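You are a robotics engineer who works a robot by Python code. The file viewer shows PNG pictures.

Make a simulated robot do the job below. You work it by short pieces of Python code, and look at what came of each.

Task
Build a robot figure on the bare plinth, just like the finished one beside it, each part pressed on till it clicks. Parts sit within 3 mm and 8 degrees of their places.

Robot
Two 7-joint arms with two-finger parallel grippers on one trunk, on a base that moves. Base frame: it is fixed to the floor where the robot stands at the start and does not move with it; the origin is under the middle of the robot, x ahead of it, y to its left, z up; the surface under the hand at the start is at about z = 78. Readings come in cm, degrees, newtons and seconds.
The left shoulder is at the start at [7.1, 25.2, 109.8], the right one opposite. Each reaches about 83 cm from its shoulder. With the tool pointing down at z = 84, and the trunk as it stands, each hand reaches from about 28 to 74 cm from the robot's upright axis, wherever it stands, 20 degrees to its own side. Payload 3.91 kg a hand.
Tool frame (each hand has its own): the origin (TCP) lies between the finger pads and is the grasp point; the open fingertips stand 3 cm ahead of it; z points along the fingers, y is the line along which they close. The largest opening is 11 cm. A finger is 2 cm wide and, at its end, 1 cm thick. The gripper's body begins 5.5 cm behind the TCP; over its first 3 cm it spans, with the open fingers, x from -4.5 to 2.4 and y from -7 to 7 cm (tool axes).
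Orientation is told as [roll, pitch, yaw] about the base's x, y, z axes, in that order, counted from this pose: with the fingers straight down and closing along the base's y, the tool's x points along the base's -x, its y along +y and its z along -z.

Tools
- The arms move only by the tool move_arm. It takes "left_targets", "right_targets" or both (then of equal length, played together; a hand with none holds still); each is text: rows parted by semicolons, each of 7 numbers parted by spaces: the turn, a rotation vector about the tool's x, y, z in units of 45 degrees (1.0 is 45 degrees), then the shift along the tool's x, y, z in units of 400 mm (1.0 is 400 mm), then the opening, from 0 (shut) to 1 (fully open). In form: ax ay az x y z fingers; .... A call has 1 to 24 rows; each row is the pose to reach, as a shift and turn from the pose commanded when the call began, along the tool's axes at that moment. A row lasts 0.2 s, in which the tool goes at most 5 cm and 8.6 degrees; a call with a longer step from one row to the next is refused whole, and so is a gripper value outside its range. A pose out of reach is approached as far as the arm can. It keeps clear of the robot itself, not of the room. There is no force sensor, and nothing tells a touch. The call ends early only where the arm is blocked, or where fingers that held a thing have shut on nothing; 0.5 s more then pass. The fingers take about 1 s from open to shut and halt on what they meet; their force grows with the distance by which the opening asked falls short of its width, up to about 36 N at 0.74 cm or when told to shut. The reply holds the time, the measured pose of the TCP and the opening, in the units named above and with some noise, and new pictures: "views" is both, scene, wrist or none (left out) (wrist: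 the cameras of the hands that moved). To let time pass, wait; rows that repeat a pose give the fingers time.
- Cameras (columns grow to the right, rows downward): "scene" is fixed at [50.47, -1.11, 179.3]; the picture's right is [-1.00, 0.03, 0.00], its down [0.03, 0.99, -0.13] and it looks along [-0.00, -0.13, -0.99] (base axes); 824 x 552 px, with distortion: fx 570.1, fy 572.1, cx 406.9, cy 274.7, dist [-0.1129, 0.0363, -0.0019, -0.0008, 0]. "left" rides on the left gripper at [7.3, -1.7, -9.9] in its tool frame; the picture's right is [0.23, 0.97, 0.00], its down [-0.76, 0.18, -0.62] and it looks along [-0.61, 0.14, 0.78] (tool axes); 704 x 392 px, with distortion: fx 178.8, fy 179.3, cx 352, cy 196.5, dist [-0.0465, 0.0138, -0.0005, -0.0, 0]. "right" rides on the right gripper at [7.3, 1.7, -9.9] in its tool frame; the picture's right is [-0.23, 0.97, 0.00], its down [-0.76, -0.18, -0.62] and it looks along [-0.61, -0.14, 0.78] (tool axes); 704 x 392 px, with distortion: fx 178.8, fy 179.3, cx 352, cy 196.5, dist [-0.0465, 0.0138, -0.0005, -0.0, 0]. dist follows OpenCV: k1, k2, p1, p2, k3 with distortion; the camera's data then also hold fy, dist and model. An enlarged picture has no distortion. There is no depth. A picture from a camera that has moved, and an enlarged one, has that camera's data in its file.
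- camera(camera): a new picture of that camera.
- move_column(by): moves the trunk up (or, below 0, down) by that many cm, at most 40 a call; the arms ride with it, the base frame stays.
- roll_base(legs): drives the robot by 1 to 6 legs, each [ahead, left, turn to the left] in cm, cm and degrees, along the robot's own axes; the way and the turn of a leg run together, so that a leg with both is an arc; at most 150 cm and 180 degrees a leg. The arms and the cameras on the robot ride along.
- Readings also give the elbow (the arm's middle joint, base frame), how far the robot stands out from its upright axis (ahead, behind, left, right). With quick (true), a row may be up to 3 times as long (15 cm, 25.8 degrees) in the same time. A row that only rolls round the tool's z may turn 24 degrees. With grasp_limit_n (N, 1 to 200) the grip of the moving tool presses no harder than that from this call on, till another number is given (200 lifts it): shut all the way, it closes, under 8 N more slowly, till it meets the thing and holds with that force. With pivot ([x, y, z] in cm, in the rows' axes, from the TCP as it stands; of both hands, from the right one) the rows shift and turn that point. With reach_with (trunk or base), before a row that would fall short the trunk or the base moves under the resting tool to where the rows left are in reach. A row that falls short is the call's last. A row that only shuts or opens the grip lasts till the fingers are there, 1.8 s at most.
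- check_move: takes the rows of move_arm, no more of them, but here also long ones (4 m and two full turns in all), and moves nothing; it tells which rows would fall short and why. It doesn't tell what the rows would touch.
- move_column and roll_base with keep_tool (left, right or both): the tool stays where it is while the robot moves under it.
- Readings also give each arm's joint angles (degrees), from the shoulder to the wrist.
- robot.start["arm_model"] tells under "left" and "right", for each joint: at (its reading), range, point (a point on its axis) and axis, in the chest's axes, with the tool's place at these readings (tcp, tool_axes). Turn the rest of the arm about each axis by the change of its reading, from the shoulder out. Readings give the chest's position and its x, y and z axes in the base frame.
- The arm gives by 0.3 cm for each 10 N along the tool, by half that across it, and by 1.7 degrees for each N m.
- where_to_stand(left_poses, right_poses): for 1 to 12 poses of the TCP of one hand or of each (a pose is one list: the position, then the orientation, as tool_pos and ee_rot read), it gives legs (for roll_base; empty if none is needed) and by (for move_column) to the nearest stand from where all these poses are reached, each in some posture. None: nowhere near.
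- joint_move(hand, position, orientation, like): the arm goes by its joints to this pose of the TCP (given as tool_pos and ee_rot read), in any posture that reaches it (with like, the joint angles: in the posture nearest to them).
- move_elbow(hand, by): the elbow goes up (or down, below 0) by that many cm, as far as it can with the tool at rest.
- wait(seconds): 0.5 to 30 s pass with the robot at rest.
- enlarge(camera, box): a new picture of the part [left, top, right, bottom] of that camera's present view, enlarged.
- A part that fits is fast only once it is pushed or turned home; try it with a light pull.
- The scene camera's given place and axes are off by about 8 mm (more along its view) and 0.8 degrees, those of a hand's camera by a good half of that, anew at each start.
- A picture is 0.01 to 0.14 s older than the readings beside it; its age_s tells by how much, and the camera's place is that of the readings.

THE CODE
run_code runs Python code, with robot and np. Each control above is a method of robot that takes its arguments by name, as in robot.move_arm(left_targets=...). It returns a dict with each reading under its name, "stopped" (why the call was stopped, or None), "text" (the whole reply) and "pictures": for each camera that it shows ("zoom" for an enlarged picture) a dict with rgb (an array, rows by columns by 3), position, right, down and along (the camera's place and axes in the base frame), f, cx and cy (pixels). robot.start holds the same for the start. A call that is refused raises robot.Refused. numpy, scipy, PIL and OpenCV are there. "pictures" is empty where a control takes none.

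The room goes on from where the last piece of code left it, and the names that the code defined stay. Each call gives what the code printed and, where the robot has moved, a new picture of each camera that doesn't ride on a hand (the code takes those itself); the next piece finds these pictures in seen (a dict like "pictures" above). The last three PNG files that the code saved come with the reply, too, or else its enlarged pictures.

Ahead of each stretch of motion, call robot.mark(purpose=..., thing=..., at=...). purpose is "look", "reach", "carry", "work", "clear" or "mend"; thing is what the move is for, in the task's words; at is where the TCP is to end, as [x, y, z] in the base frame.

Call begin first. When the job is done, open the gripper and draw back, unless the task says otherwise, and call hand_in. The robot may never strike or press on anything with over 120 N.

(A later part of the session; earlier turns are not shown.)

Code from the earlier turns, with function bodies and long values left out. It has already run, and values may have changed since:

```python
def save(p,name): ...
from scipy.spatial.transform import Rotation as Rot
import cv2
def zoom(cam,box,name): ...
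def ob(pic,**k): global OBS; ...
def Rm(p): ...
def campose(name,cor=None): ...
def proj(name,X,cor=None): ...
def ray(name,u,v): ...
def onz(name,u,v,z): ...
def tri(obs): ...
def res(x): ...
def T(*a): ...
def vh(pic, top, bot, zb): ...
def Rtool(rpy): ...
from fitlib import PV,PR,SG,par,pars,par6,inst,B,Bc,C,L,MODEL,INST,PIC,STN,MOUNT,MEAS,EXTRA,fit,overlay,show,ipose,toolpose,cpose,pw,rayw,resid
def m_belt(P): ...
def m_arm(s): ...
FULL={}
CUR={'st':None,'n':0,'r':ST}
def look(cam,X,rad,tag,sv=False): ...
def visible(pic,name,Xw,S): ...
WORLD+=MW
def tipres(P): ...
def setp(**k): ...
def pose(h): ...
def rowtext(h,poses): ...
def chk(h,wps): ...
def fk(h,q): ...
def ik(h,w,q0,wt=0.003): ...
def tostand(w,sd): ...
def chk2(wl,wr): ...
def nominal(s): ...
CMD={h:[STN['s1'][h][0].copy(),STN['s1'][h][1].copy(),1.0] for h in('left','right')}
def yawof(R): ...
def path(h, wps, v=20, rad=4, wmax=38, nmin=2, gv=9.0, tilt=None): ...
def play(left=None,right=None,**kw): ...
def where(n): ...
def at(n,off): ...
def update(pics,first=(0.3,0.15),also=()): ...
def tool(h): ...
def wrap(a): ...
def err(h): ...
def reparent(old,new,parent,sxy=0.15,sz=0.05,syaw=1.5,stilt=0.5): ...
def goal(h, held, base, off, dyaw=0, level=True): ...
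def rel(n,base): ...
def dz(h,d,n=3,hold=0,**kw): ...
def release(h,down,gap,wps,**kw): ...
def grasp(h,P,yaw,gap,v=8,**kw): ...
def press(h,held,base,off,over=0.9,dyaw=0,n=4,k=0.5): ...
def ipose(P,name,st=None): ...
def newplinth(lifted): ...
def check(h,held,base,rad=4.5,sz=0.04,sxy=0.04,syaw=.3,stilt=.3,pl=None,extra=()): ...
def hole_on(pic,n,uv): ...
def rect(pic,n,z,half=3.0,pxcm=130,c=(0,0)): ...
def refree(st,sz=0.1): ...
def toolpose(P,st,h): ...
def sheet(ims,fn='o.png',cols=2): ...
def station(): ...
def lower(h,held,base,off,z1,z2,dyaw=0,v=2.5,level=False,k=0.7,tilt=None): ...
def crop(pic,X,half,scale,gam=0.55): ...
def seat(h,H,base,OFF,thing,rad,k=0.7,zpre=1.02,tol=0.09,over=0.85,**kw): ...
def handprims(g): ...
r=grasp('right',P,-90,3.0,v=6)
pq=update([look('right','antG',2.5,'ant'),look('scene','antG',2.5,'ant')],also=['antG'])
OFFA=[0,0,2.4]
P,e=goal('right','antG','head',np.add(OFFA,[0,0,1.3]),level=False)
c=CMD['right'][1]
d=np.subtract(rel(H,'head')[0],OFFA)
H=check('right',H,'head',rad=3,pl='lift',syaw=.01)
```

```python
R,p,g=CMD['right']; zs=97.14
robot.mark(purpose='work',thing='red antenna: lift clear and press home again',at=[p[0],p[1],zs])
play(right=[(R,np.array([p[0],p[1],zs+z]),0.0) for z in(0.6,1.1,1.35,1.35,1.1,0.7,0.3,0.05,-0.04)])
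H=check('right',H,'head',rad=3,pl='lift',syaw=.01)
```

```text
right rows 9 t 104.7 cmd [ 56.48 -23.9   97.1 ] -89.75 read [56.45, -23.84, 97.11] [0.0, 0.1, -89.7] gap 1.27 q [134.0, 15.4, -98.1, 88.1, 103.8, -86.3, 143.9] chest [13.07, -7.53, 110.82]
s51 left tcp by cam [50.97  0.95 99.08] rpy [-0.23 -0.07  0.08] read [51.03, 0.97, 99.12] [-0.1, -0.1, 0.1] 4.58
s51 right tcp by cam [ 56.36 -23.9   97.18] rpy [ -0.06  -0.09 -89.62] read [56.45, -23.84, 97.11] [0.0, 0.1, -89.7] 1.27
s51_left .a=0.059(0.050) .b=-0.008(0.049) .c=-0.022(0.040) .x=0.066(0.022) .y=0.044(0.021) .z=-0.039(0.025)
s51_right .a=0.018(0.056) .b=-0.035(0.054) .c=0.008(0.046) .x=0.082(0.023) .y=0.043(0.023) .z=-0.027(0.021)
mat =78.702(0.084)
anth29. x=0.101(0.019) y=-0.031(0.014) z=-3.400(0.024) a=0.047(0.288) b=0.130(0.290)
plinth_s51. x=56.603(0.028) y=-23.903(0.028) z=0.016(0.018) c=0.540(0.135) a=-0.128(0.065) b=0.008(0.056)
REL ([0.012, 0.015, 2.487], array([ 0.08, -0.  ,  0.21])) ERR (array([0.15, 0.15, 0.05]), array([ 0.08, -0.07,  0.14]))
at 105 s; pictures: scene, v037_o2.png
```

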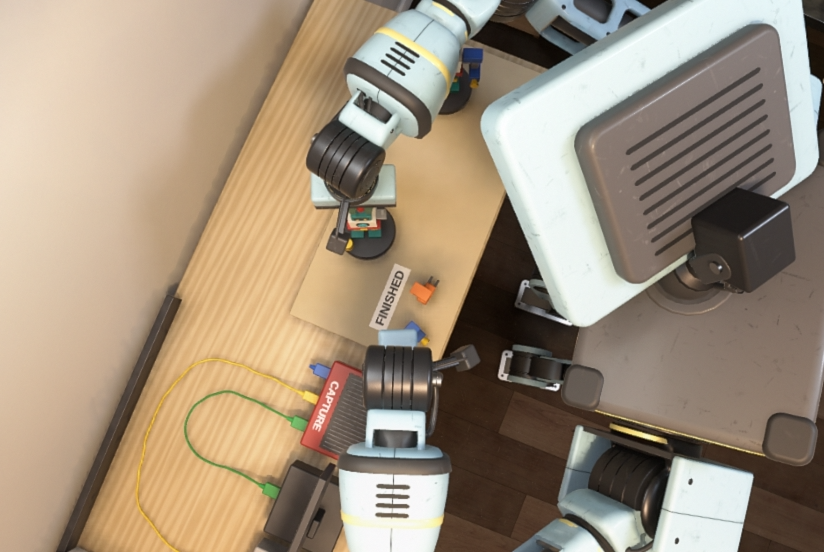

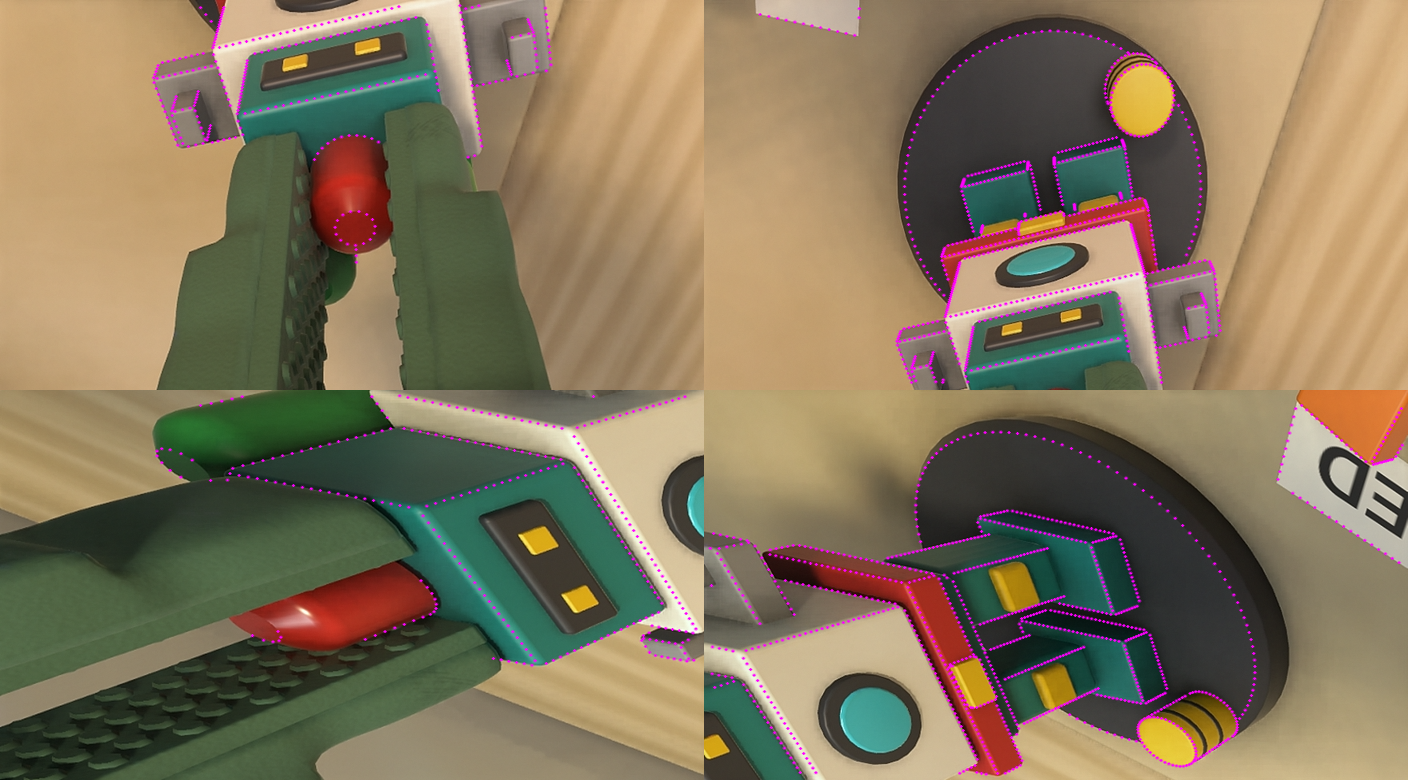

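```python
robot.mark(purpose='work',thing='red antenna: check with a light pull',at=list(tool('right')[0]))
dz('right',0.15,2)
H=check('right',H,'head',rad=3,pl='lift',syaw=.01,sz=.02,sxy=.02)
```

```text
right rows 2 t 105.4 cmd [ 56.48 -23.9   97.25] -89.75 read [56.5, -23.87, 97.19] [0.0, 0.0, -89.6] gap 1.27 q [135.3, 15.3, -99.5, 88.1, 105.0, -85.4, 143.6] chest [13.1, -7.43, 110.83]
s52 left tcp by cam [50.97  0.96 99.08] rpy [-0.22 -0.06  0.07] read [51.02, 0.98, 99.12] [-0.1, 0.0, 0.1] 4.58
s52 right tcp by cam [ 56.36 -23.91  97.22] rpy [  0.02   0.05 -89.53] read [56.5, -23.87, 97.19] [0.0, 0.0, -89.6] 1.27
s52_left .a=0.090(0.050) .b=-0.011(0.049) .c=-0.022(0.040) .x=0.057(0.022) .y=0.035(0.021) .z=-0.036(0.025)
s52_right .a=-0.042(0.056) .b=0.006(0.054) .c=-0.013(0.045) .x=0.054(0.023) .y=0.045(0.023) .z=0.032(0.021)
mat =78.702(0.084)
anth30. x=0.100(0.014) y=-0.030(0.012) z=-3.402(0.016) a=0.065(0.286) b=0.144(0.287)
plinth_s52. x=56.604(0.028) y=-23.898(0.027) z=0.005(0.018) c=0.570(0.134) a=-0.053(0.064) b=-0.001(0.056)
REL ([-0.007, 0.032, 2.596], array([ 0.09, -0.04,  0.23])) ERR (array([ 0.13,  0.15, -0.01]), array([0.11, 0.01, 0.21]))
at 105 s; pictures: scene, v038_o2.png
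```

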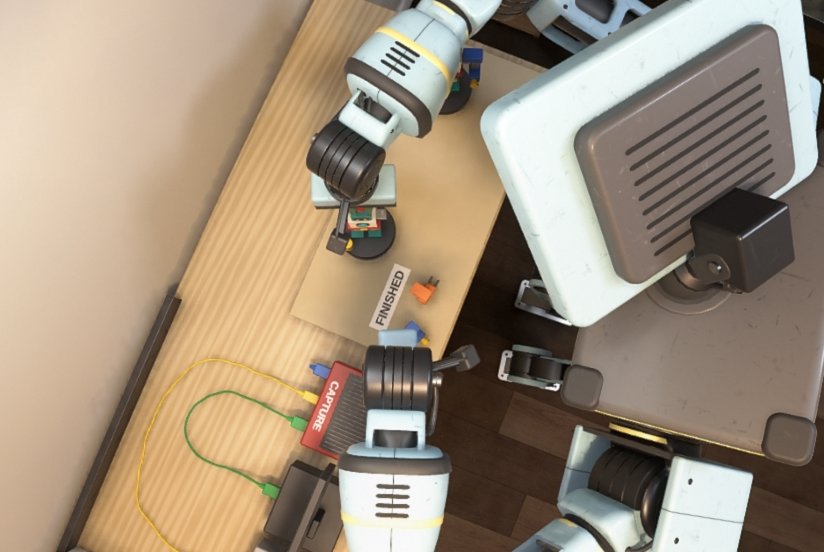

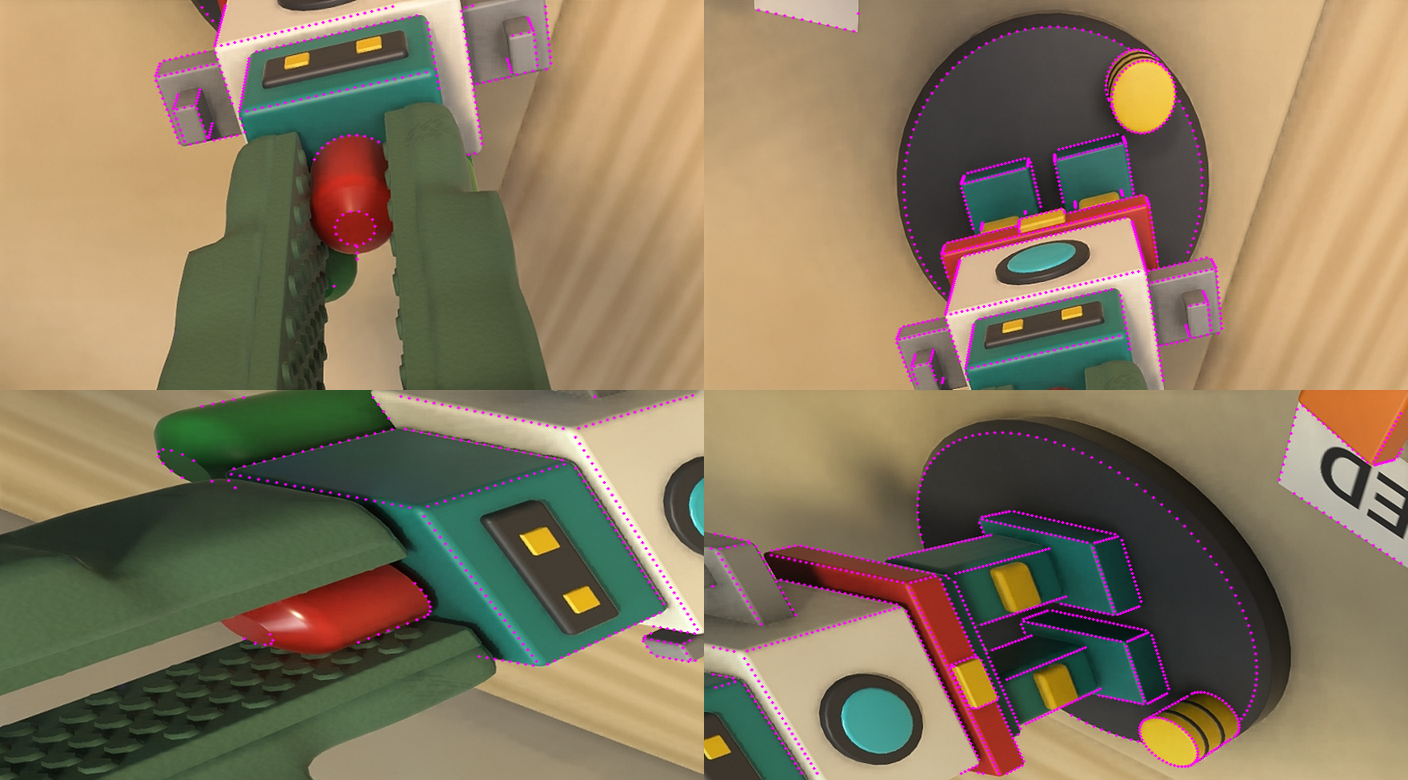

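```python
R,p,g=CMD['right']; zs=97.15
robot.mark(purpose='work',thing='red antenna: press home, then a light pull',at=[p[0],p[1],zs])
play(right=[(R,np.array([p[0],p[1]-0.01,zs+z]),0.0) for z in(-0.2,-0.6,-0.85,-0.85,-0.85,-0.5,-0.15,0.02,0.08)])
H=check('right',H,'head',rad=3,pl='lift',syaw=.01,sz=.02,sxy=.02)
```

```text
right rows 9 t 107.4 cmd [ 56.48 -23.91  97.23] -89.75 read [56.52, -23.9, 97.16] [0.0, 0.1, -89.6] gap 1.27 q [135.1, 15.3, -99.2, 88.1, 104.8, -85.6, 143.7] chest [13.11, -7.44, 110.82]
s53 left tcp by cam [50.98  0.95 99.09] rpy [-0.23 -0.07  0.08] read [51.03, 0.97, 99.13] [-0.1, -0.1, 0.1] 4.58
s53 right tcp by cam [ 56.38 -23.93  97.19] rpy [  0.01   0.06 -89.54] read [56.52, -23.9, 97.16] [0.0, 0.1, -89.6] 1.27
s53_left .a=0.072(0.050) .b=-0.000(0.048) .c=-0.025(0.040) .x=0.059(0.022) .y=0.036(0.020) .z=-0.036(0.025)
s53_right .a=-0.051(0.056) .b=-0.005(0.054) .c=-0.006(0.045) .x=0.058(0.023) .y=0.046(0.022) .z=0.028(0.020)
mat =78.702(0.084)
anth31. x=0.100(0.014) y=-0.030(0.012) z=-3.402(0.016) a=0.078(0.286) b=0.157(0.287)
plinth_s53. x=56.607(0.027) y=-23.894(0.027) z=0.011(0.018) c=0.589(0.132) a=-0.053(0.064) b=0.002(0.056)
REL ([0.013, 0.003, 2.556], array([ 0.09, -0.05,  0.19])) ERR (array([ 0.15,  0.13, -0.02]), array([0.11, 0.01, 0.2 ]))
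at 107 s; pictures: scene, v039_o2.png
```

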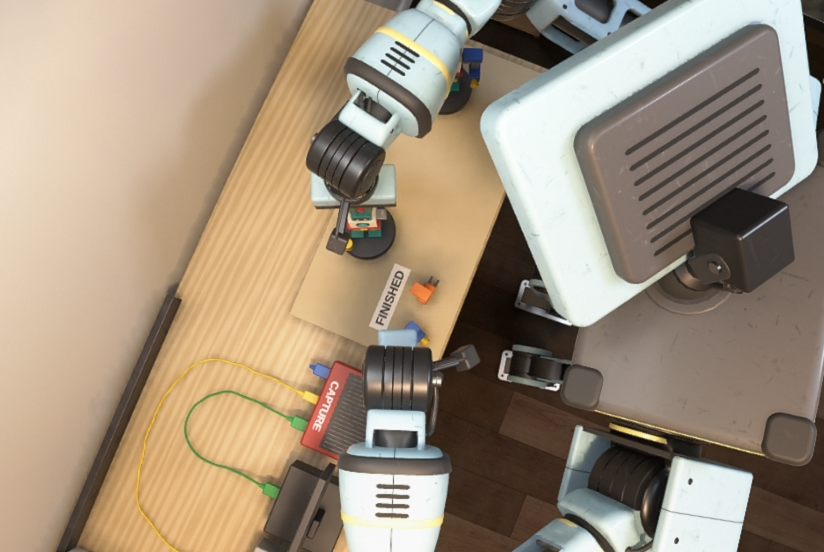

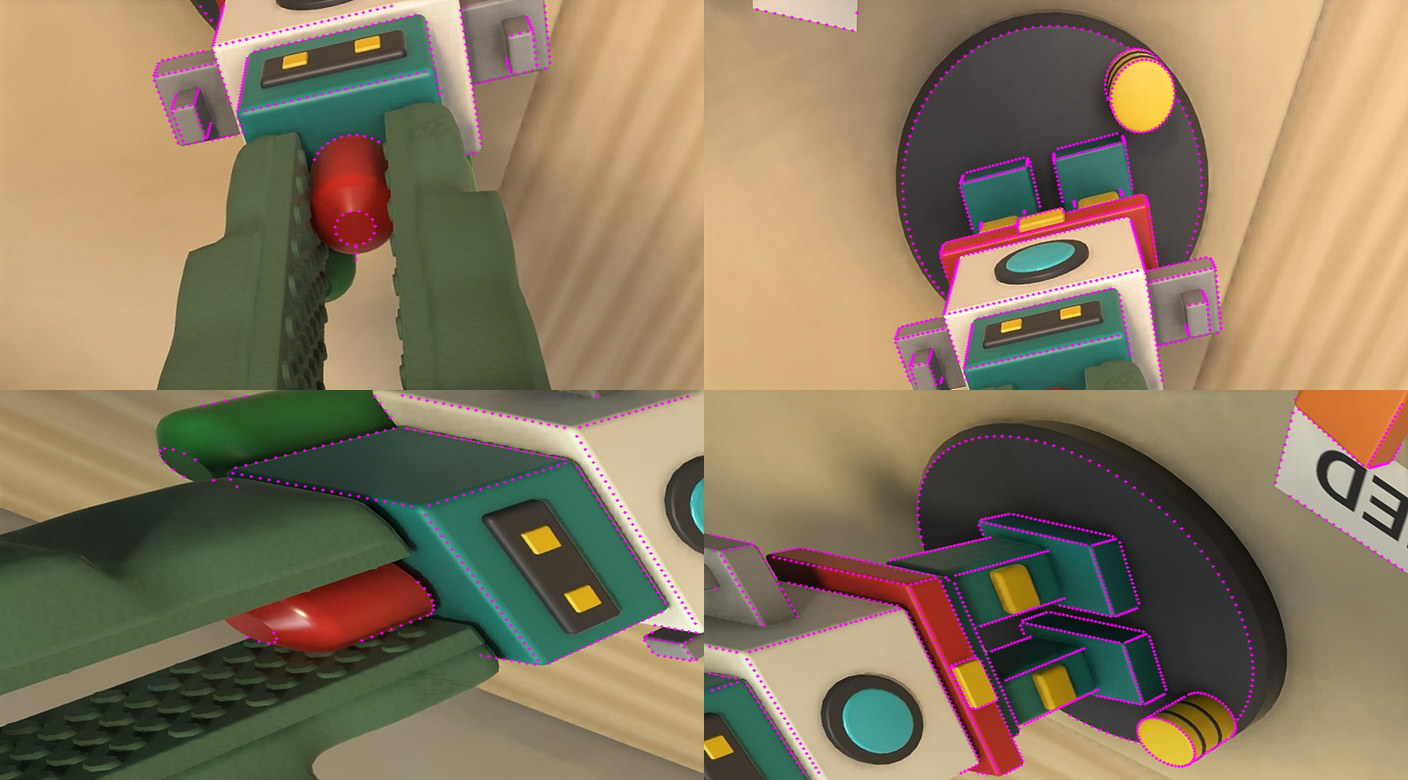

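```python
def tips(pic,h,zs=(3.0,3.45),scale=2.2,box=(300,60,620,330)):
    q=PIC[pic]; Rt,tt=toolpose(PV,q['st'],h); g=STN[q['st']][h][2]
    I=(255*(q['p']['rgb'][box[1]:box[3],box[0]:box[2]]/255.)**0.6).astype(np.uint8); I=cv2.resize(I,None,fx=scale,fy=scale,interpolation=cv2.INTER_CUBIC)
    for z,col in zip(zs,((255,255,0),(255,0,255))):
        X=np.array([[x,s*g/2,z] for s in(-1,1) for x in np.linspace(-1,1,9)]+[[1,s*(g/2+y),z] for s in(-1,1) for y in(.25,.5,.75)])@Rt.T+tt
        for u,v in (pw(pic,X)-box[:2]+.5)*scale: cv2.circle(I,(int(u),int(v)),2,col,-1)
    return I
sheet([tips('s49_l_part','right'),tips('s47_l_part','right',box=(230,80,550,350)),tips('s47_r_part','right',box=(190,60,510,330)),tips('s24_l_part','right',box=(260,80,580,350))])
```

```text
at 107 s; pictures: v040_o.png
```

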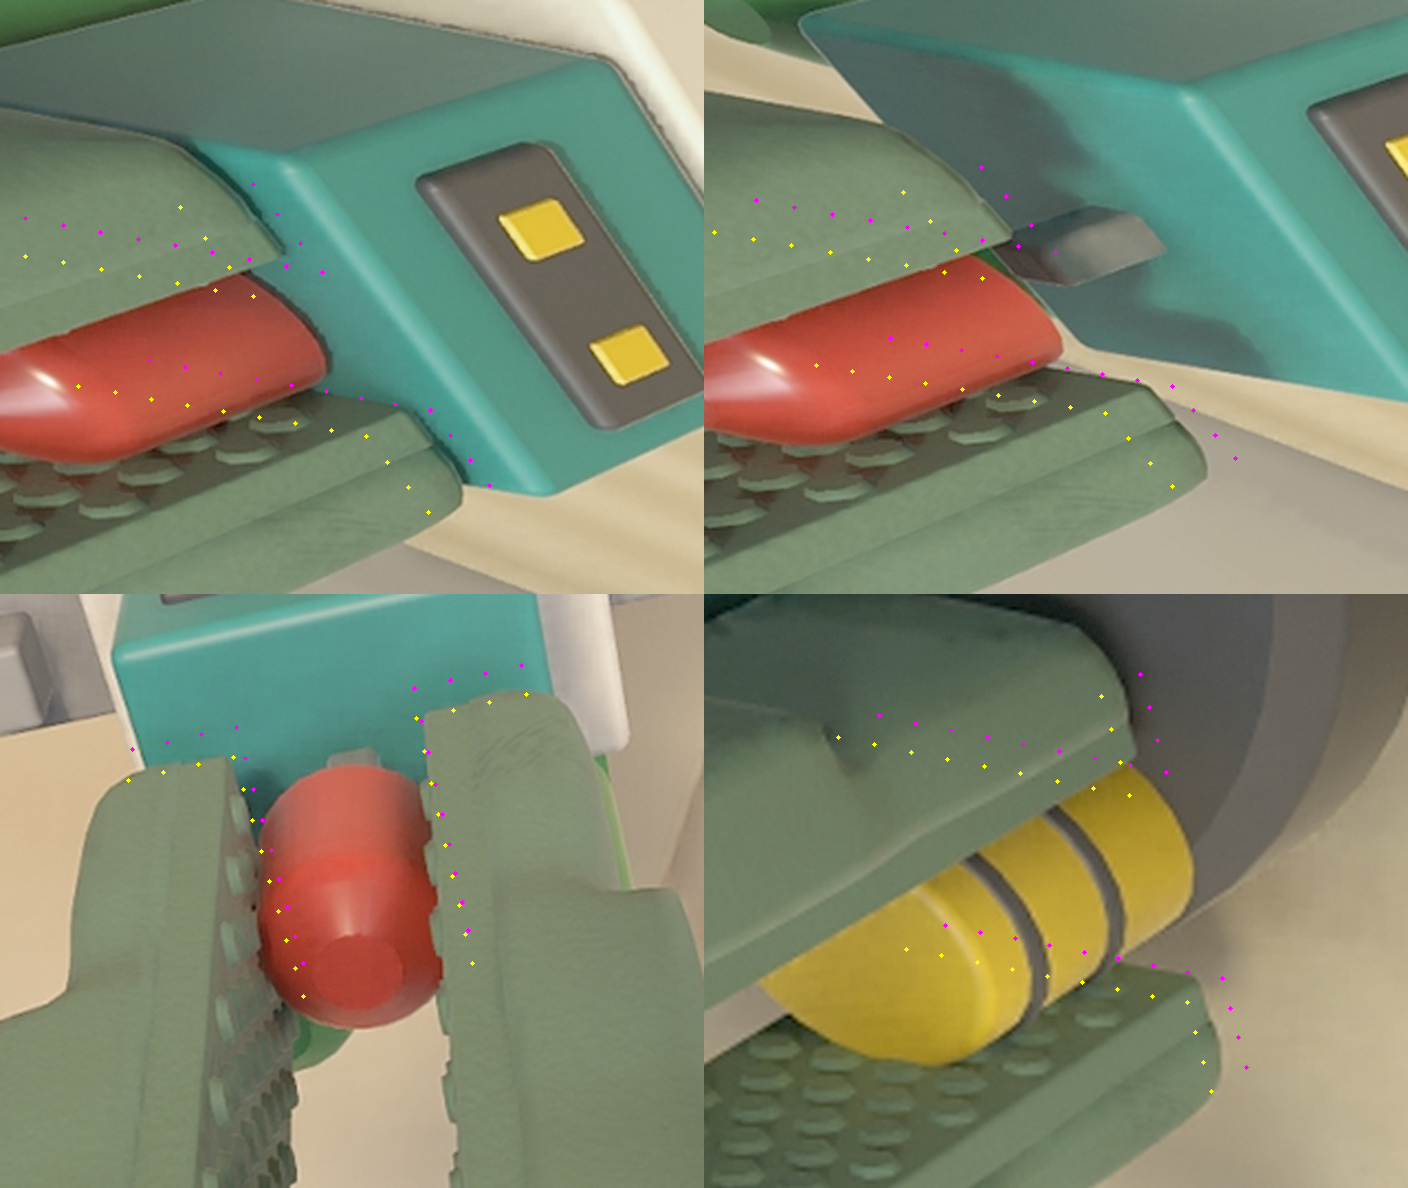

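```python
R,p,g=CMD['right']
robot.mark(purpose='mend',thing='red antenna: grip higher so that the fingertips clear the head',at=[p[0],p[1],97.6])
Q=lambda z,gap:(R,np.array([p[0],p[1],z]),gap/11)
play(right=[Q(97.23,2.1),Q(97.5,2.1),Q(97.6,2.1),Q(97.6,1.75),Q(97.6,0)])
robot.mark(purpose='work',thing='red antenna: press home on the head',at=[p[0],p[1],97.6])
dz('right',-0.8,3)
reparent(H,'antR','right',syaw=.01); PV['antR.z']-=0.5
H=check('right','antR','head',rad=3,pl='lift',syaw=.01,sz=.1,sxy=.04)
```

```text
right rows 5 t 109.2 cmd [ 56.48 -23.91  97.6 ] -89.75 read [56.53, -23.86, 97.56] [0.0, 0.1, -89.6] gap 1.27 q [135.3, 15.3, -98.9, 88.0, 105.1, -85.9, 143.6] chest [13.11, -7.44, 110.83]
right rows 3 t 110.0 cmd [ 56.48 -23.91  96.8 ] -89.75 read [56.41, -23.87, 97.53] [0.3, 0.0, -89.6] gap 1.27 q [135.0, 15.3, -98.9, 88.1, 104.6, -85.7, 143.7] chest [13.11, -7.53, 110.84]
s54 left tcp by cam [50.77  0.97 99.04] rpy [-0.12 -0.14  0.13] read [51.01, 0.95, 99.15] [-0.1, -0.1, 0.1] 4.58
s54 right tcp by cam [ 56.36 -23.87  97.54] rpy [  0.25   0.01 -89.62] read [56.41, -23.87, 97.53] [0.3, 0.0, -89.6] 1.27
s54_left .a=-0.019(0.050) .b=-0.006(0.048) .c=-0.066(0.039) .x=0.170(0.021) .y=0.029(0.020) .z=0.048(0.025)
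s54_right .a=-0.015(0.056) .b=-0.028(0.054) .c=0.042(0.045) .x=0.061(0.023) .y=0.027(0.022) .z=-0.054(0.021)
mat =78.702(0.084)
anth32. x=0.098(0.019) y=-0.031(0.013) z=-3.835(0.026) a=0.094(0.288) b=0.176(0.289)
plinth_s54. x=56.604(0.027) y=-23.894(0.027) z=0.011(0.018) c=0.558(0.131) a=-0.124(0.064) b=0.036(0.056)
REL ([0.01, 0.03, 2.388], array([ 0.16, -0.35,  0.19])) ERR (array([0.14, 0.18, 0.68]), array([ 0.38, -0.01,  0.17]))
at 110 s; pictures: scene, v041_o2.png
```

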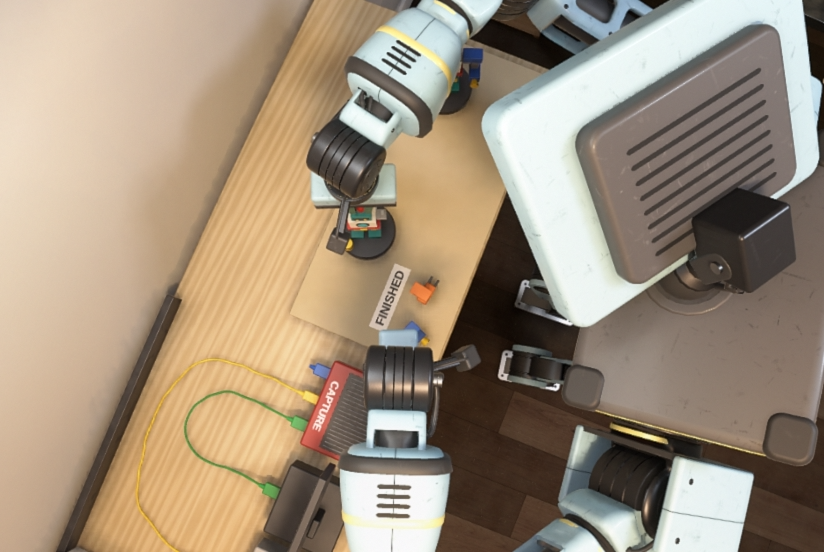

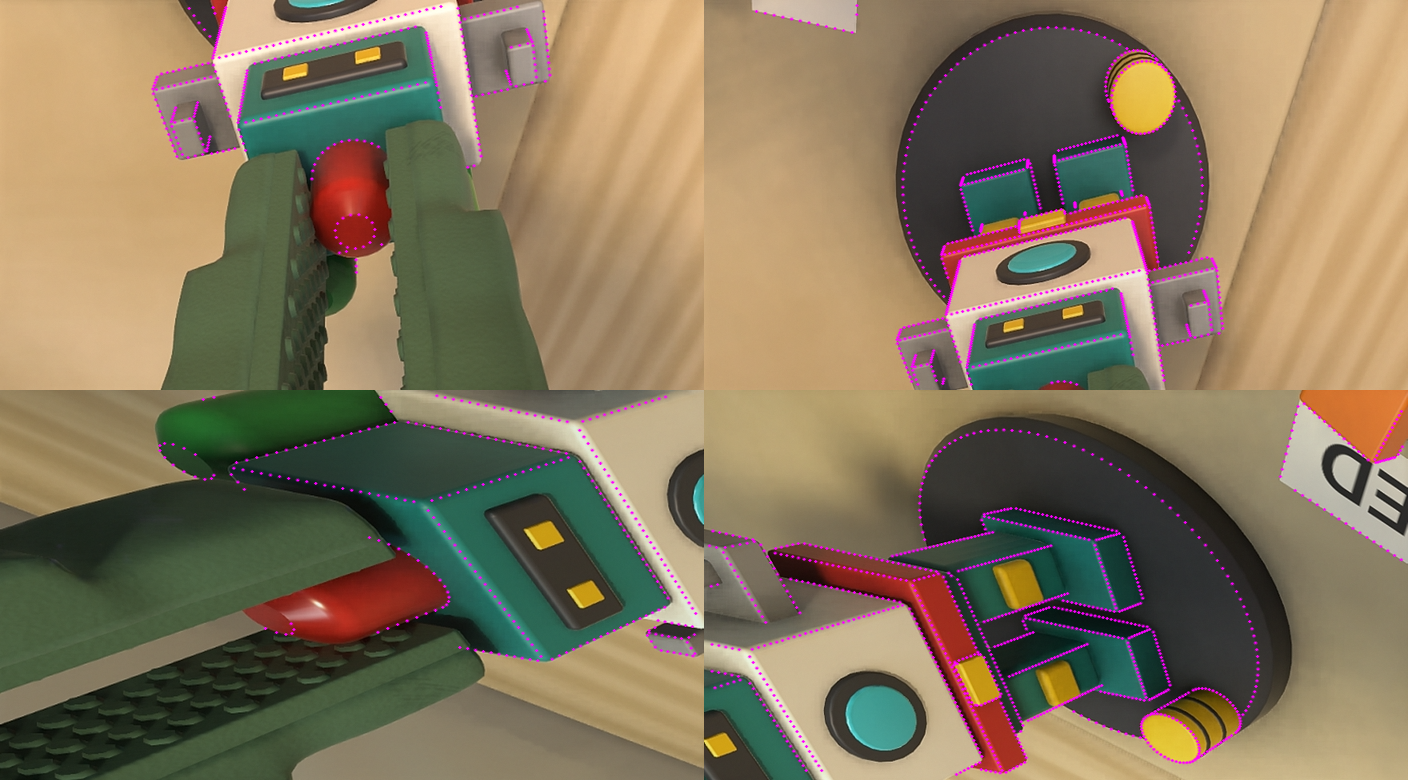

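```python
robot.mark(purpose='work',thing='red antenna: check with a light pull',at=list(tool('right')[0]))
dz('right',0.71+0.14,4)
H=check('right',H,'head',rad=3,pl='lift',syaw=.01,sz=.02,sxy=.02)
```

```text
right rows 4 t 111.5 cmd [ 56.48 -23.91  97.65] -89.75 read [56.47, -23.87, 97.56] [-0.2, -0.1, -89.5] gap 1.27 q [135.1, 15.3, -98.7, 88.0, 104.8, -86.1, 143.6] chest [13.07, -7.49, 110.78]
s55 left tcp by cam [51.03  1.   99.14] rpy [-0.11 -0.08  0.08] read [51.08, 1.0, 99.08] [-0.1, 0.0, 0.1] 4.58
s55 right tcp by cam [ 56.34 -24.    97.46] rpy [ -0.07  -0.01 -89.49] read [56.47, -23.87, 97.56] [-0.2, -0.1, -89.5] 1.27
s55_left .a=0.014(0.050) .b=0.003(0.049) .c=-0.033(0.040) .x=0.025(0.022) .y=-0.035(0.020) .z=-0.059(0.024)
s55_right .a=0.017(0.056) .b=-0.026(0.054) .c=-0.059(0.046) .x=0.097(0.023) .y=0.099(0.022) .z=0.109(0.020)
mat =78.702(0.084)
anth33. x=0.095(0.013) y=-0.034(0.011) z=-3.835(0.015) a=0.116(0.285) b=0.182(0.286)
plinth_s55. x=56.605(0.027) y=-23.937(0.026) z=0.094(0.018) c=0.557(0.128) a=-0.115(0.064) b=0.013(0.056)
REL ([0.009, 0.027, 2.393], array([ 0.16, -0.02,  0.2 ])) ERR (array([ 0.15,  0.12, -0.09]), array([0.06, 0.01, 0.2 ]))
at 112 s; pictures: scene, v042_o2.png
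```

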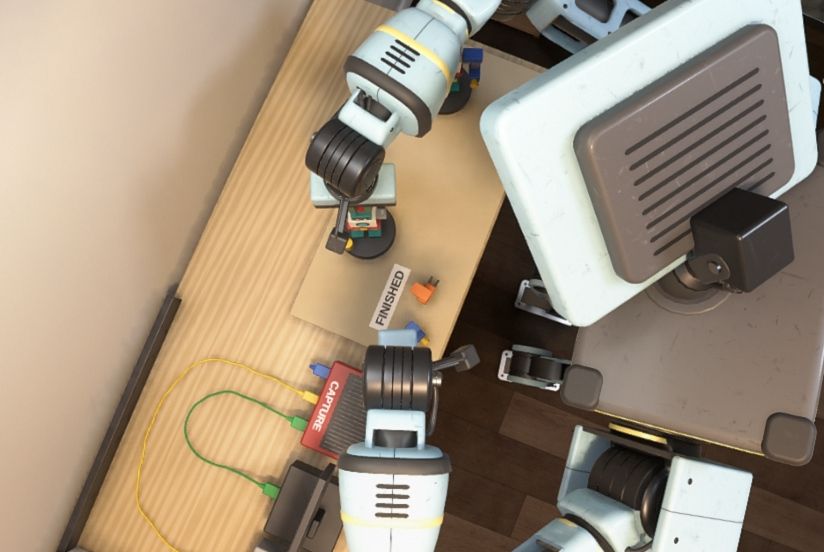

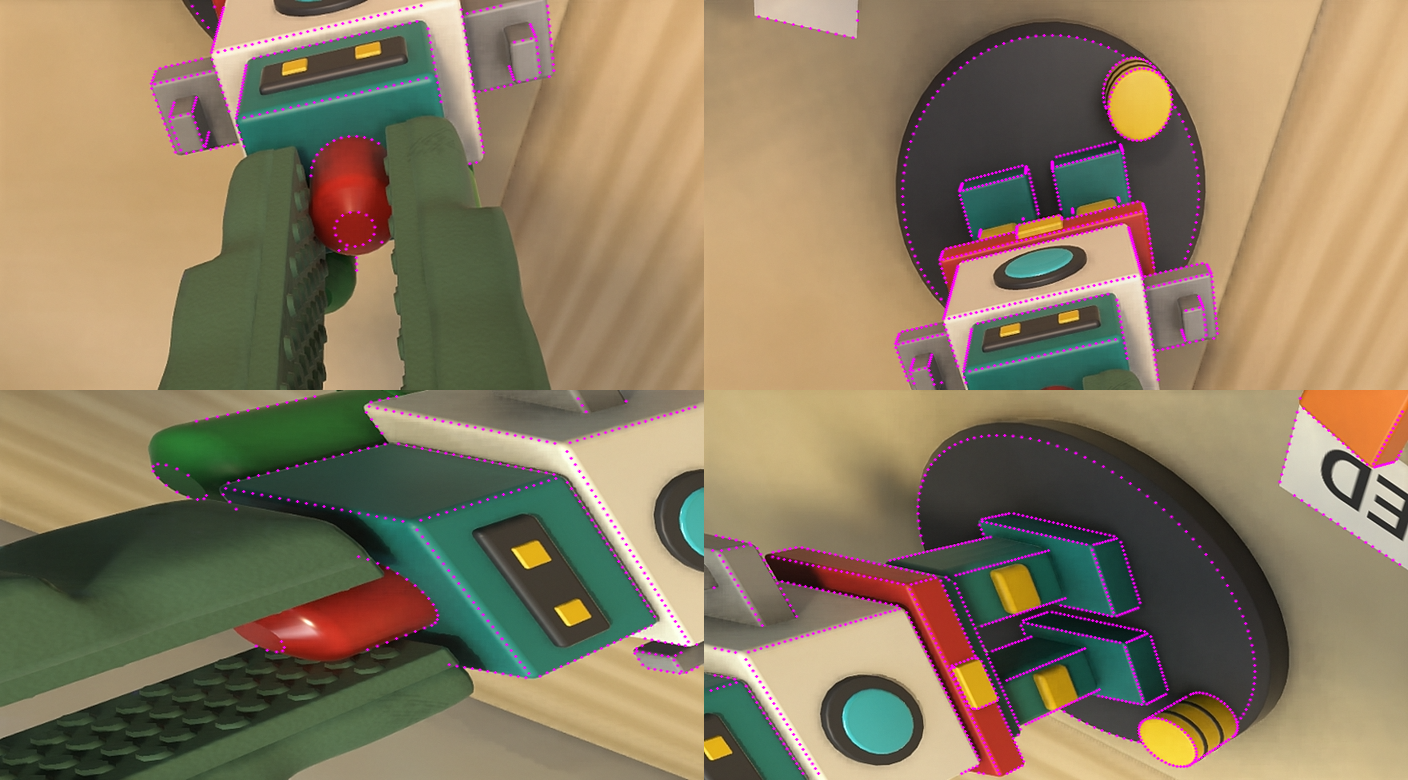

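```python
def same(a,b):
    pa,pb=PIC[a]['p'],PIC[b]['p']; s=pa['f']/pb['f']; M=np.array([[s,0,pa['cx']-s*pb['cx']],[0,s,pa['cy']-s*pb['cy']]])
    return pa['rgb'],cv2.warpAffine(pb['rgb'],M,pa['rgb'].shape[1::-1],flags=cv2.INTER_CUBIC)
def dif(a,b):
    A,Bm=same(a,b); d=cv2.GaussianBlur(np.log(A.astype(np.float32)+10)-np.log(Bm.astype(np.float32)+10),(0,0),1); d-=np.median(d,(0,1))
    return np.clip(128+400*d,0,255).astype(np.uint8)
sheet([dif('s24_r_part','s25_r_part'),dif('s24_r_plinth','s25_r_plinth'),dif('s24_l_part','s25_l_part'),dif('s24_l_plinth','s25_l_plinth'),dif('s6_l_plinth','s7_l_plinth'),dif('s37_r_part','s38_r_part')])
refree('s24',sz=0.2)
for st,hd in(('s22','barrelh8'),('s23','barrelh9'),('s24','barrelh10'),('s25','barrelh11')):
    Rb,tb=ipose(PV,'PL',st); R,t=ipose(PV,hd,st); Rt,tt=toolpose(PV,st,'right'); print(st,np.round(Rb.T@(t-tb),3).tolist(),Rot.from_matrix(Rb.T@R).as_euler('xyz',degrees=True),np.round(tt,3).tolist(),np.round(tb,3).tolist())
show('barrel.')
```

```text
plinthF_s24. x=56.557(0.027) y=-23.582(0.027) z=0.007(0.019) c=1.143(0.201) a=0.153(0.145) b=-0.108(0.129)
s24 barrelh10 [3.234, 3.223, -0.037] [ 0.97  0.16 -0.09]
s22 [3.209, 3.267, 2.487] [0.81 0.18 0.  ] [59.732, -20.175, 84.985] [56.544, -23.606, 78.703]
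s23 [3.236, 3.202, 1.931] [ 0.88  0.05 -0.07] [59.753, -20.251, 84.426] [56.544, -23.606, 78.703]
s24 [3.23, 3.195, 1.567] [ 0.8   0.08 -0.07] [59.747, -20.252, 84.064] [56.557, -23.582, 78.71]
s25 [3.229, 3.203, 1.614] [0.78 0.37 0.31] [59.78, -20.343, 84.116] [56.555, -23.668, 78.719]
barrel. x=3.204(0.008) y=3.188(0.011) z=1.591(0.011) a=0.236(0.180) b=0.509(0.165)
at 112 s; pictures: v043_o.png
```

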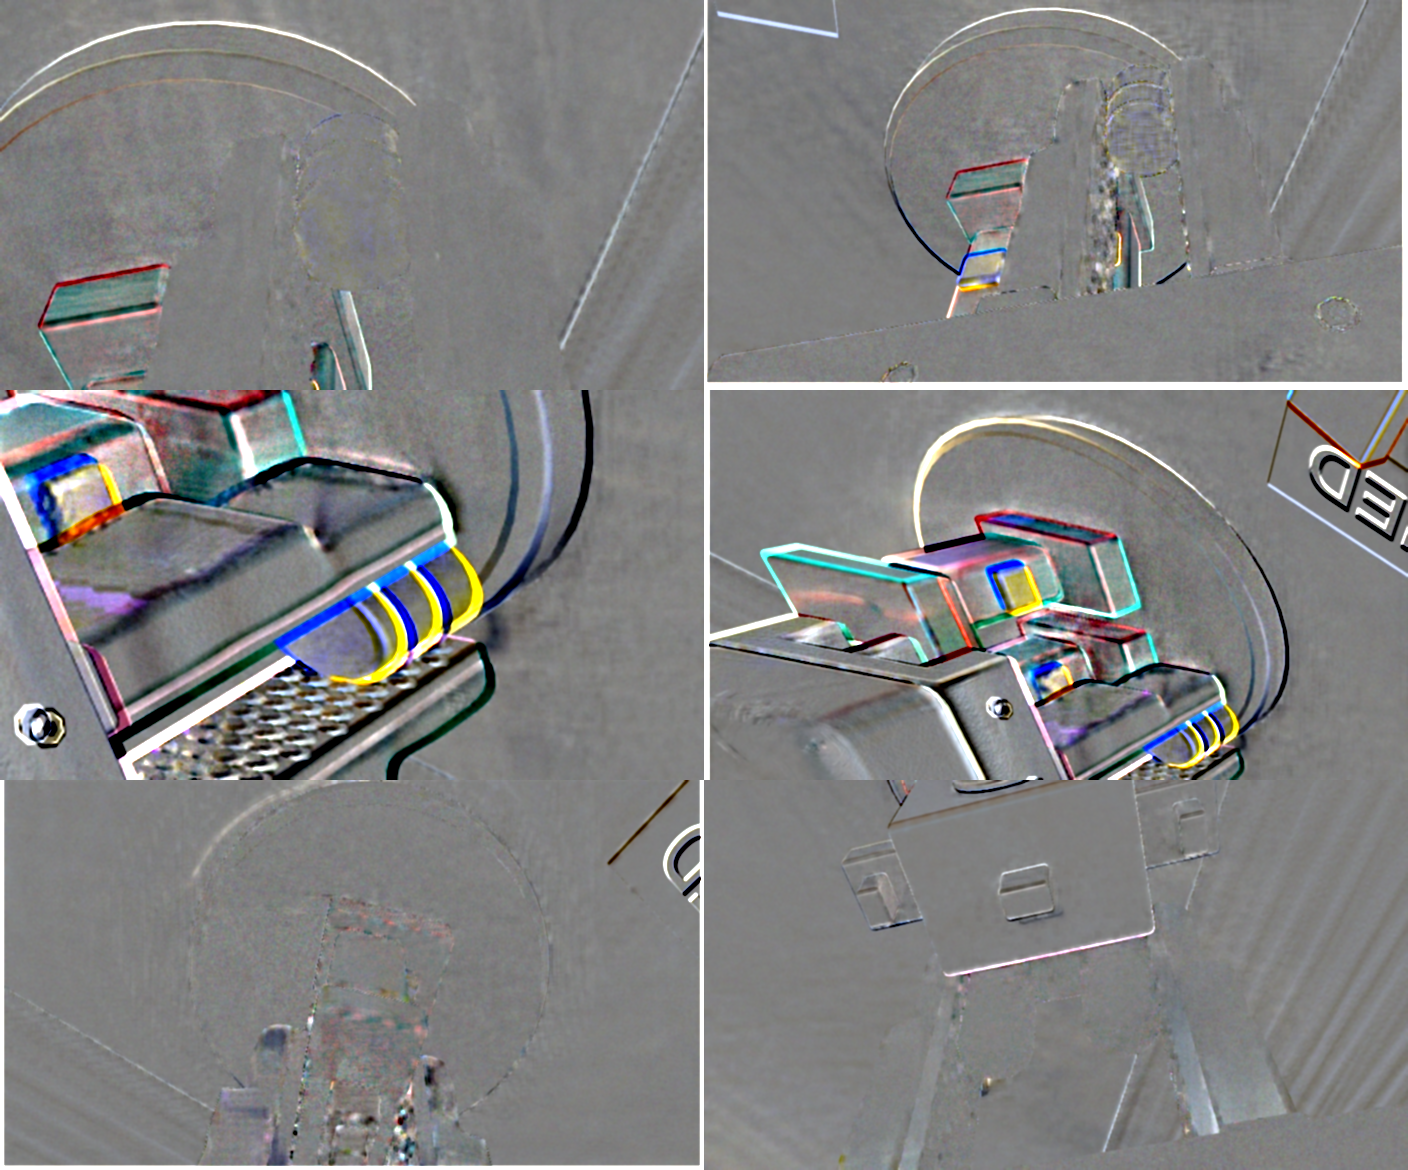

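```python
c=CMD['right'][1]
robot.mark(purpose='clear',thing='red antenna',at=[47,-47,104])
play(right=release('right',0.13,2.8,[(c[0],c[1],101.5,-89,3.2),(47,-47,104,0,11)],v=18,rad=2))
station(); newplinth(False)
inst('ant','ant',0,0,2.39,0,'head',sxy=0.04,sz=0.06,syaw=.01,stilt=.3); WORLD[WORLD.index(H)]='ant'
pp=update([look('right',at('legs',[0,0,7]),8.5,'fig'),look('left',at('legs',[0,0,7]),8.5,'fig'),look('scene',at('legs',[0,0,7]),6.5,'fig'),look('left','label',6,'label'),look('right','label',6,'label')],also=[CUR['pl'],'ant'])
show(CUR['pl']+'.','ant.','head.','barrel.')
sheet([overlay(n) for n in pp[:3]]+[FULL['right']['rgb']])
sheet([tips('s2_r_legs','left',box=(384,120,704,390)),tips('s3_r_legs','left',box=(200,100,520,370)),tips('s2_l_legs','left',box=(160,120,520,390),scale=2)])
```

```text
right rows 18 t 116.2 cmd [ 47. -47. 104.] 0.0 read [46.87, -46.95, 104.1] [0.0, 0.0, 0.0] gap 10.97 q [137.2, 52.8, -89.7, 103.6, 103.7, -101.1, 35.2] chest [13.05, -7.48, 110.75]
s56 left tcp by cam [51.01  1.01 99.13] rpy [-0.12 -0.08  0.08] read [51.06, 1.01, 99.07] [-0.1, 0.0, 0.1] 4.58
s56 right tcp by cam [ 46.77 -47.06 104.15] rpy [ 0.05  0.09 -0.03] read [46.87, -46.95, 104.1] [0.0, 0.0, 0.0] 10.97
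s56_left .a=-0.008(0.048) .b=0.015(0.042) .c=0.007(0.025) .x=0.019(0.020) .y=-0.026(0.018) .z=-0.060(0.023)
s56_right .a=-0.082(0.037) .b=0.002(0.046) .c=0.029(0.037) .x=-0.016(0.033) .y=-0.079(0.027) .z=-0.054(0.028)
mat =78.704(0.084)
plinth_s56. x=56.614(0.024) y=-23.962(0.024) c=0.456(0.119)
ant. x=0.007(0.011) y=0.013(0.014) z=2.379(0.019) a=0.014(0.288) b=-0.006(0.285)
head. x=-0.004(0.003) y=-0.007(0.004) z=3.824(0.006) c=0.027(0.112) a=0.260(0.118) b=-0.039(0.090)
barrel. x=3.204(0.008) y=3.188(0.011) z=1.591(0.011) a=0.247(0.178) b=0.517(0.163)
at 116 s; pictures: scene, v044_o.png, v045_o.png
```

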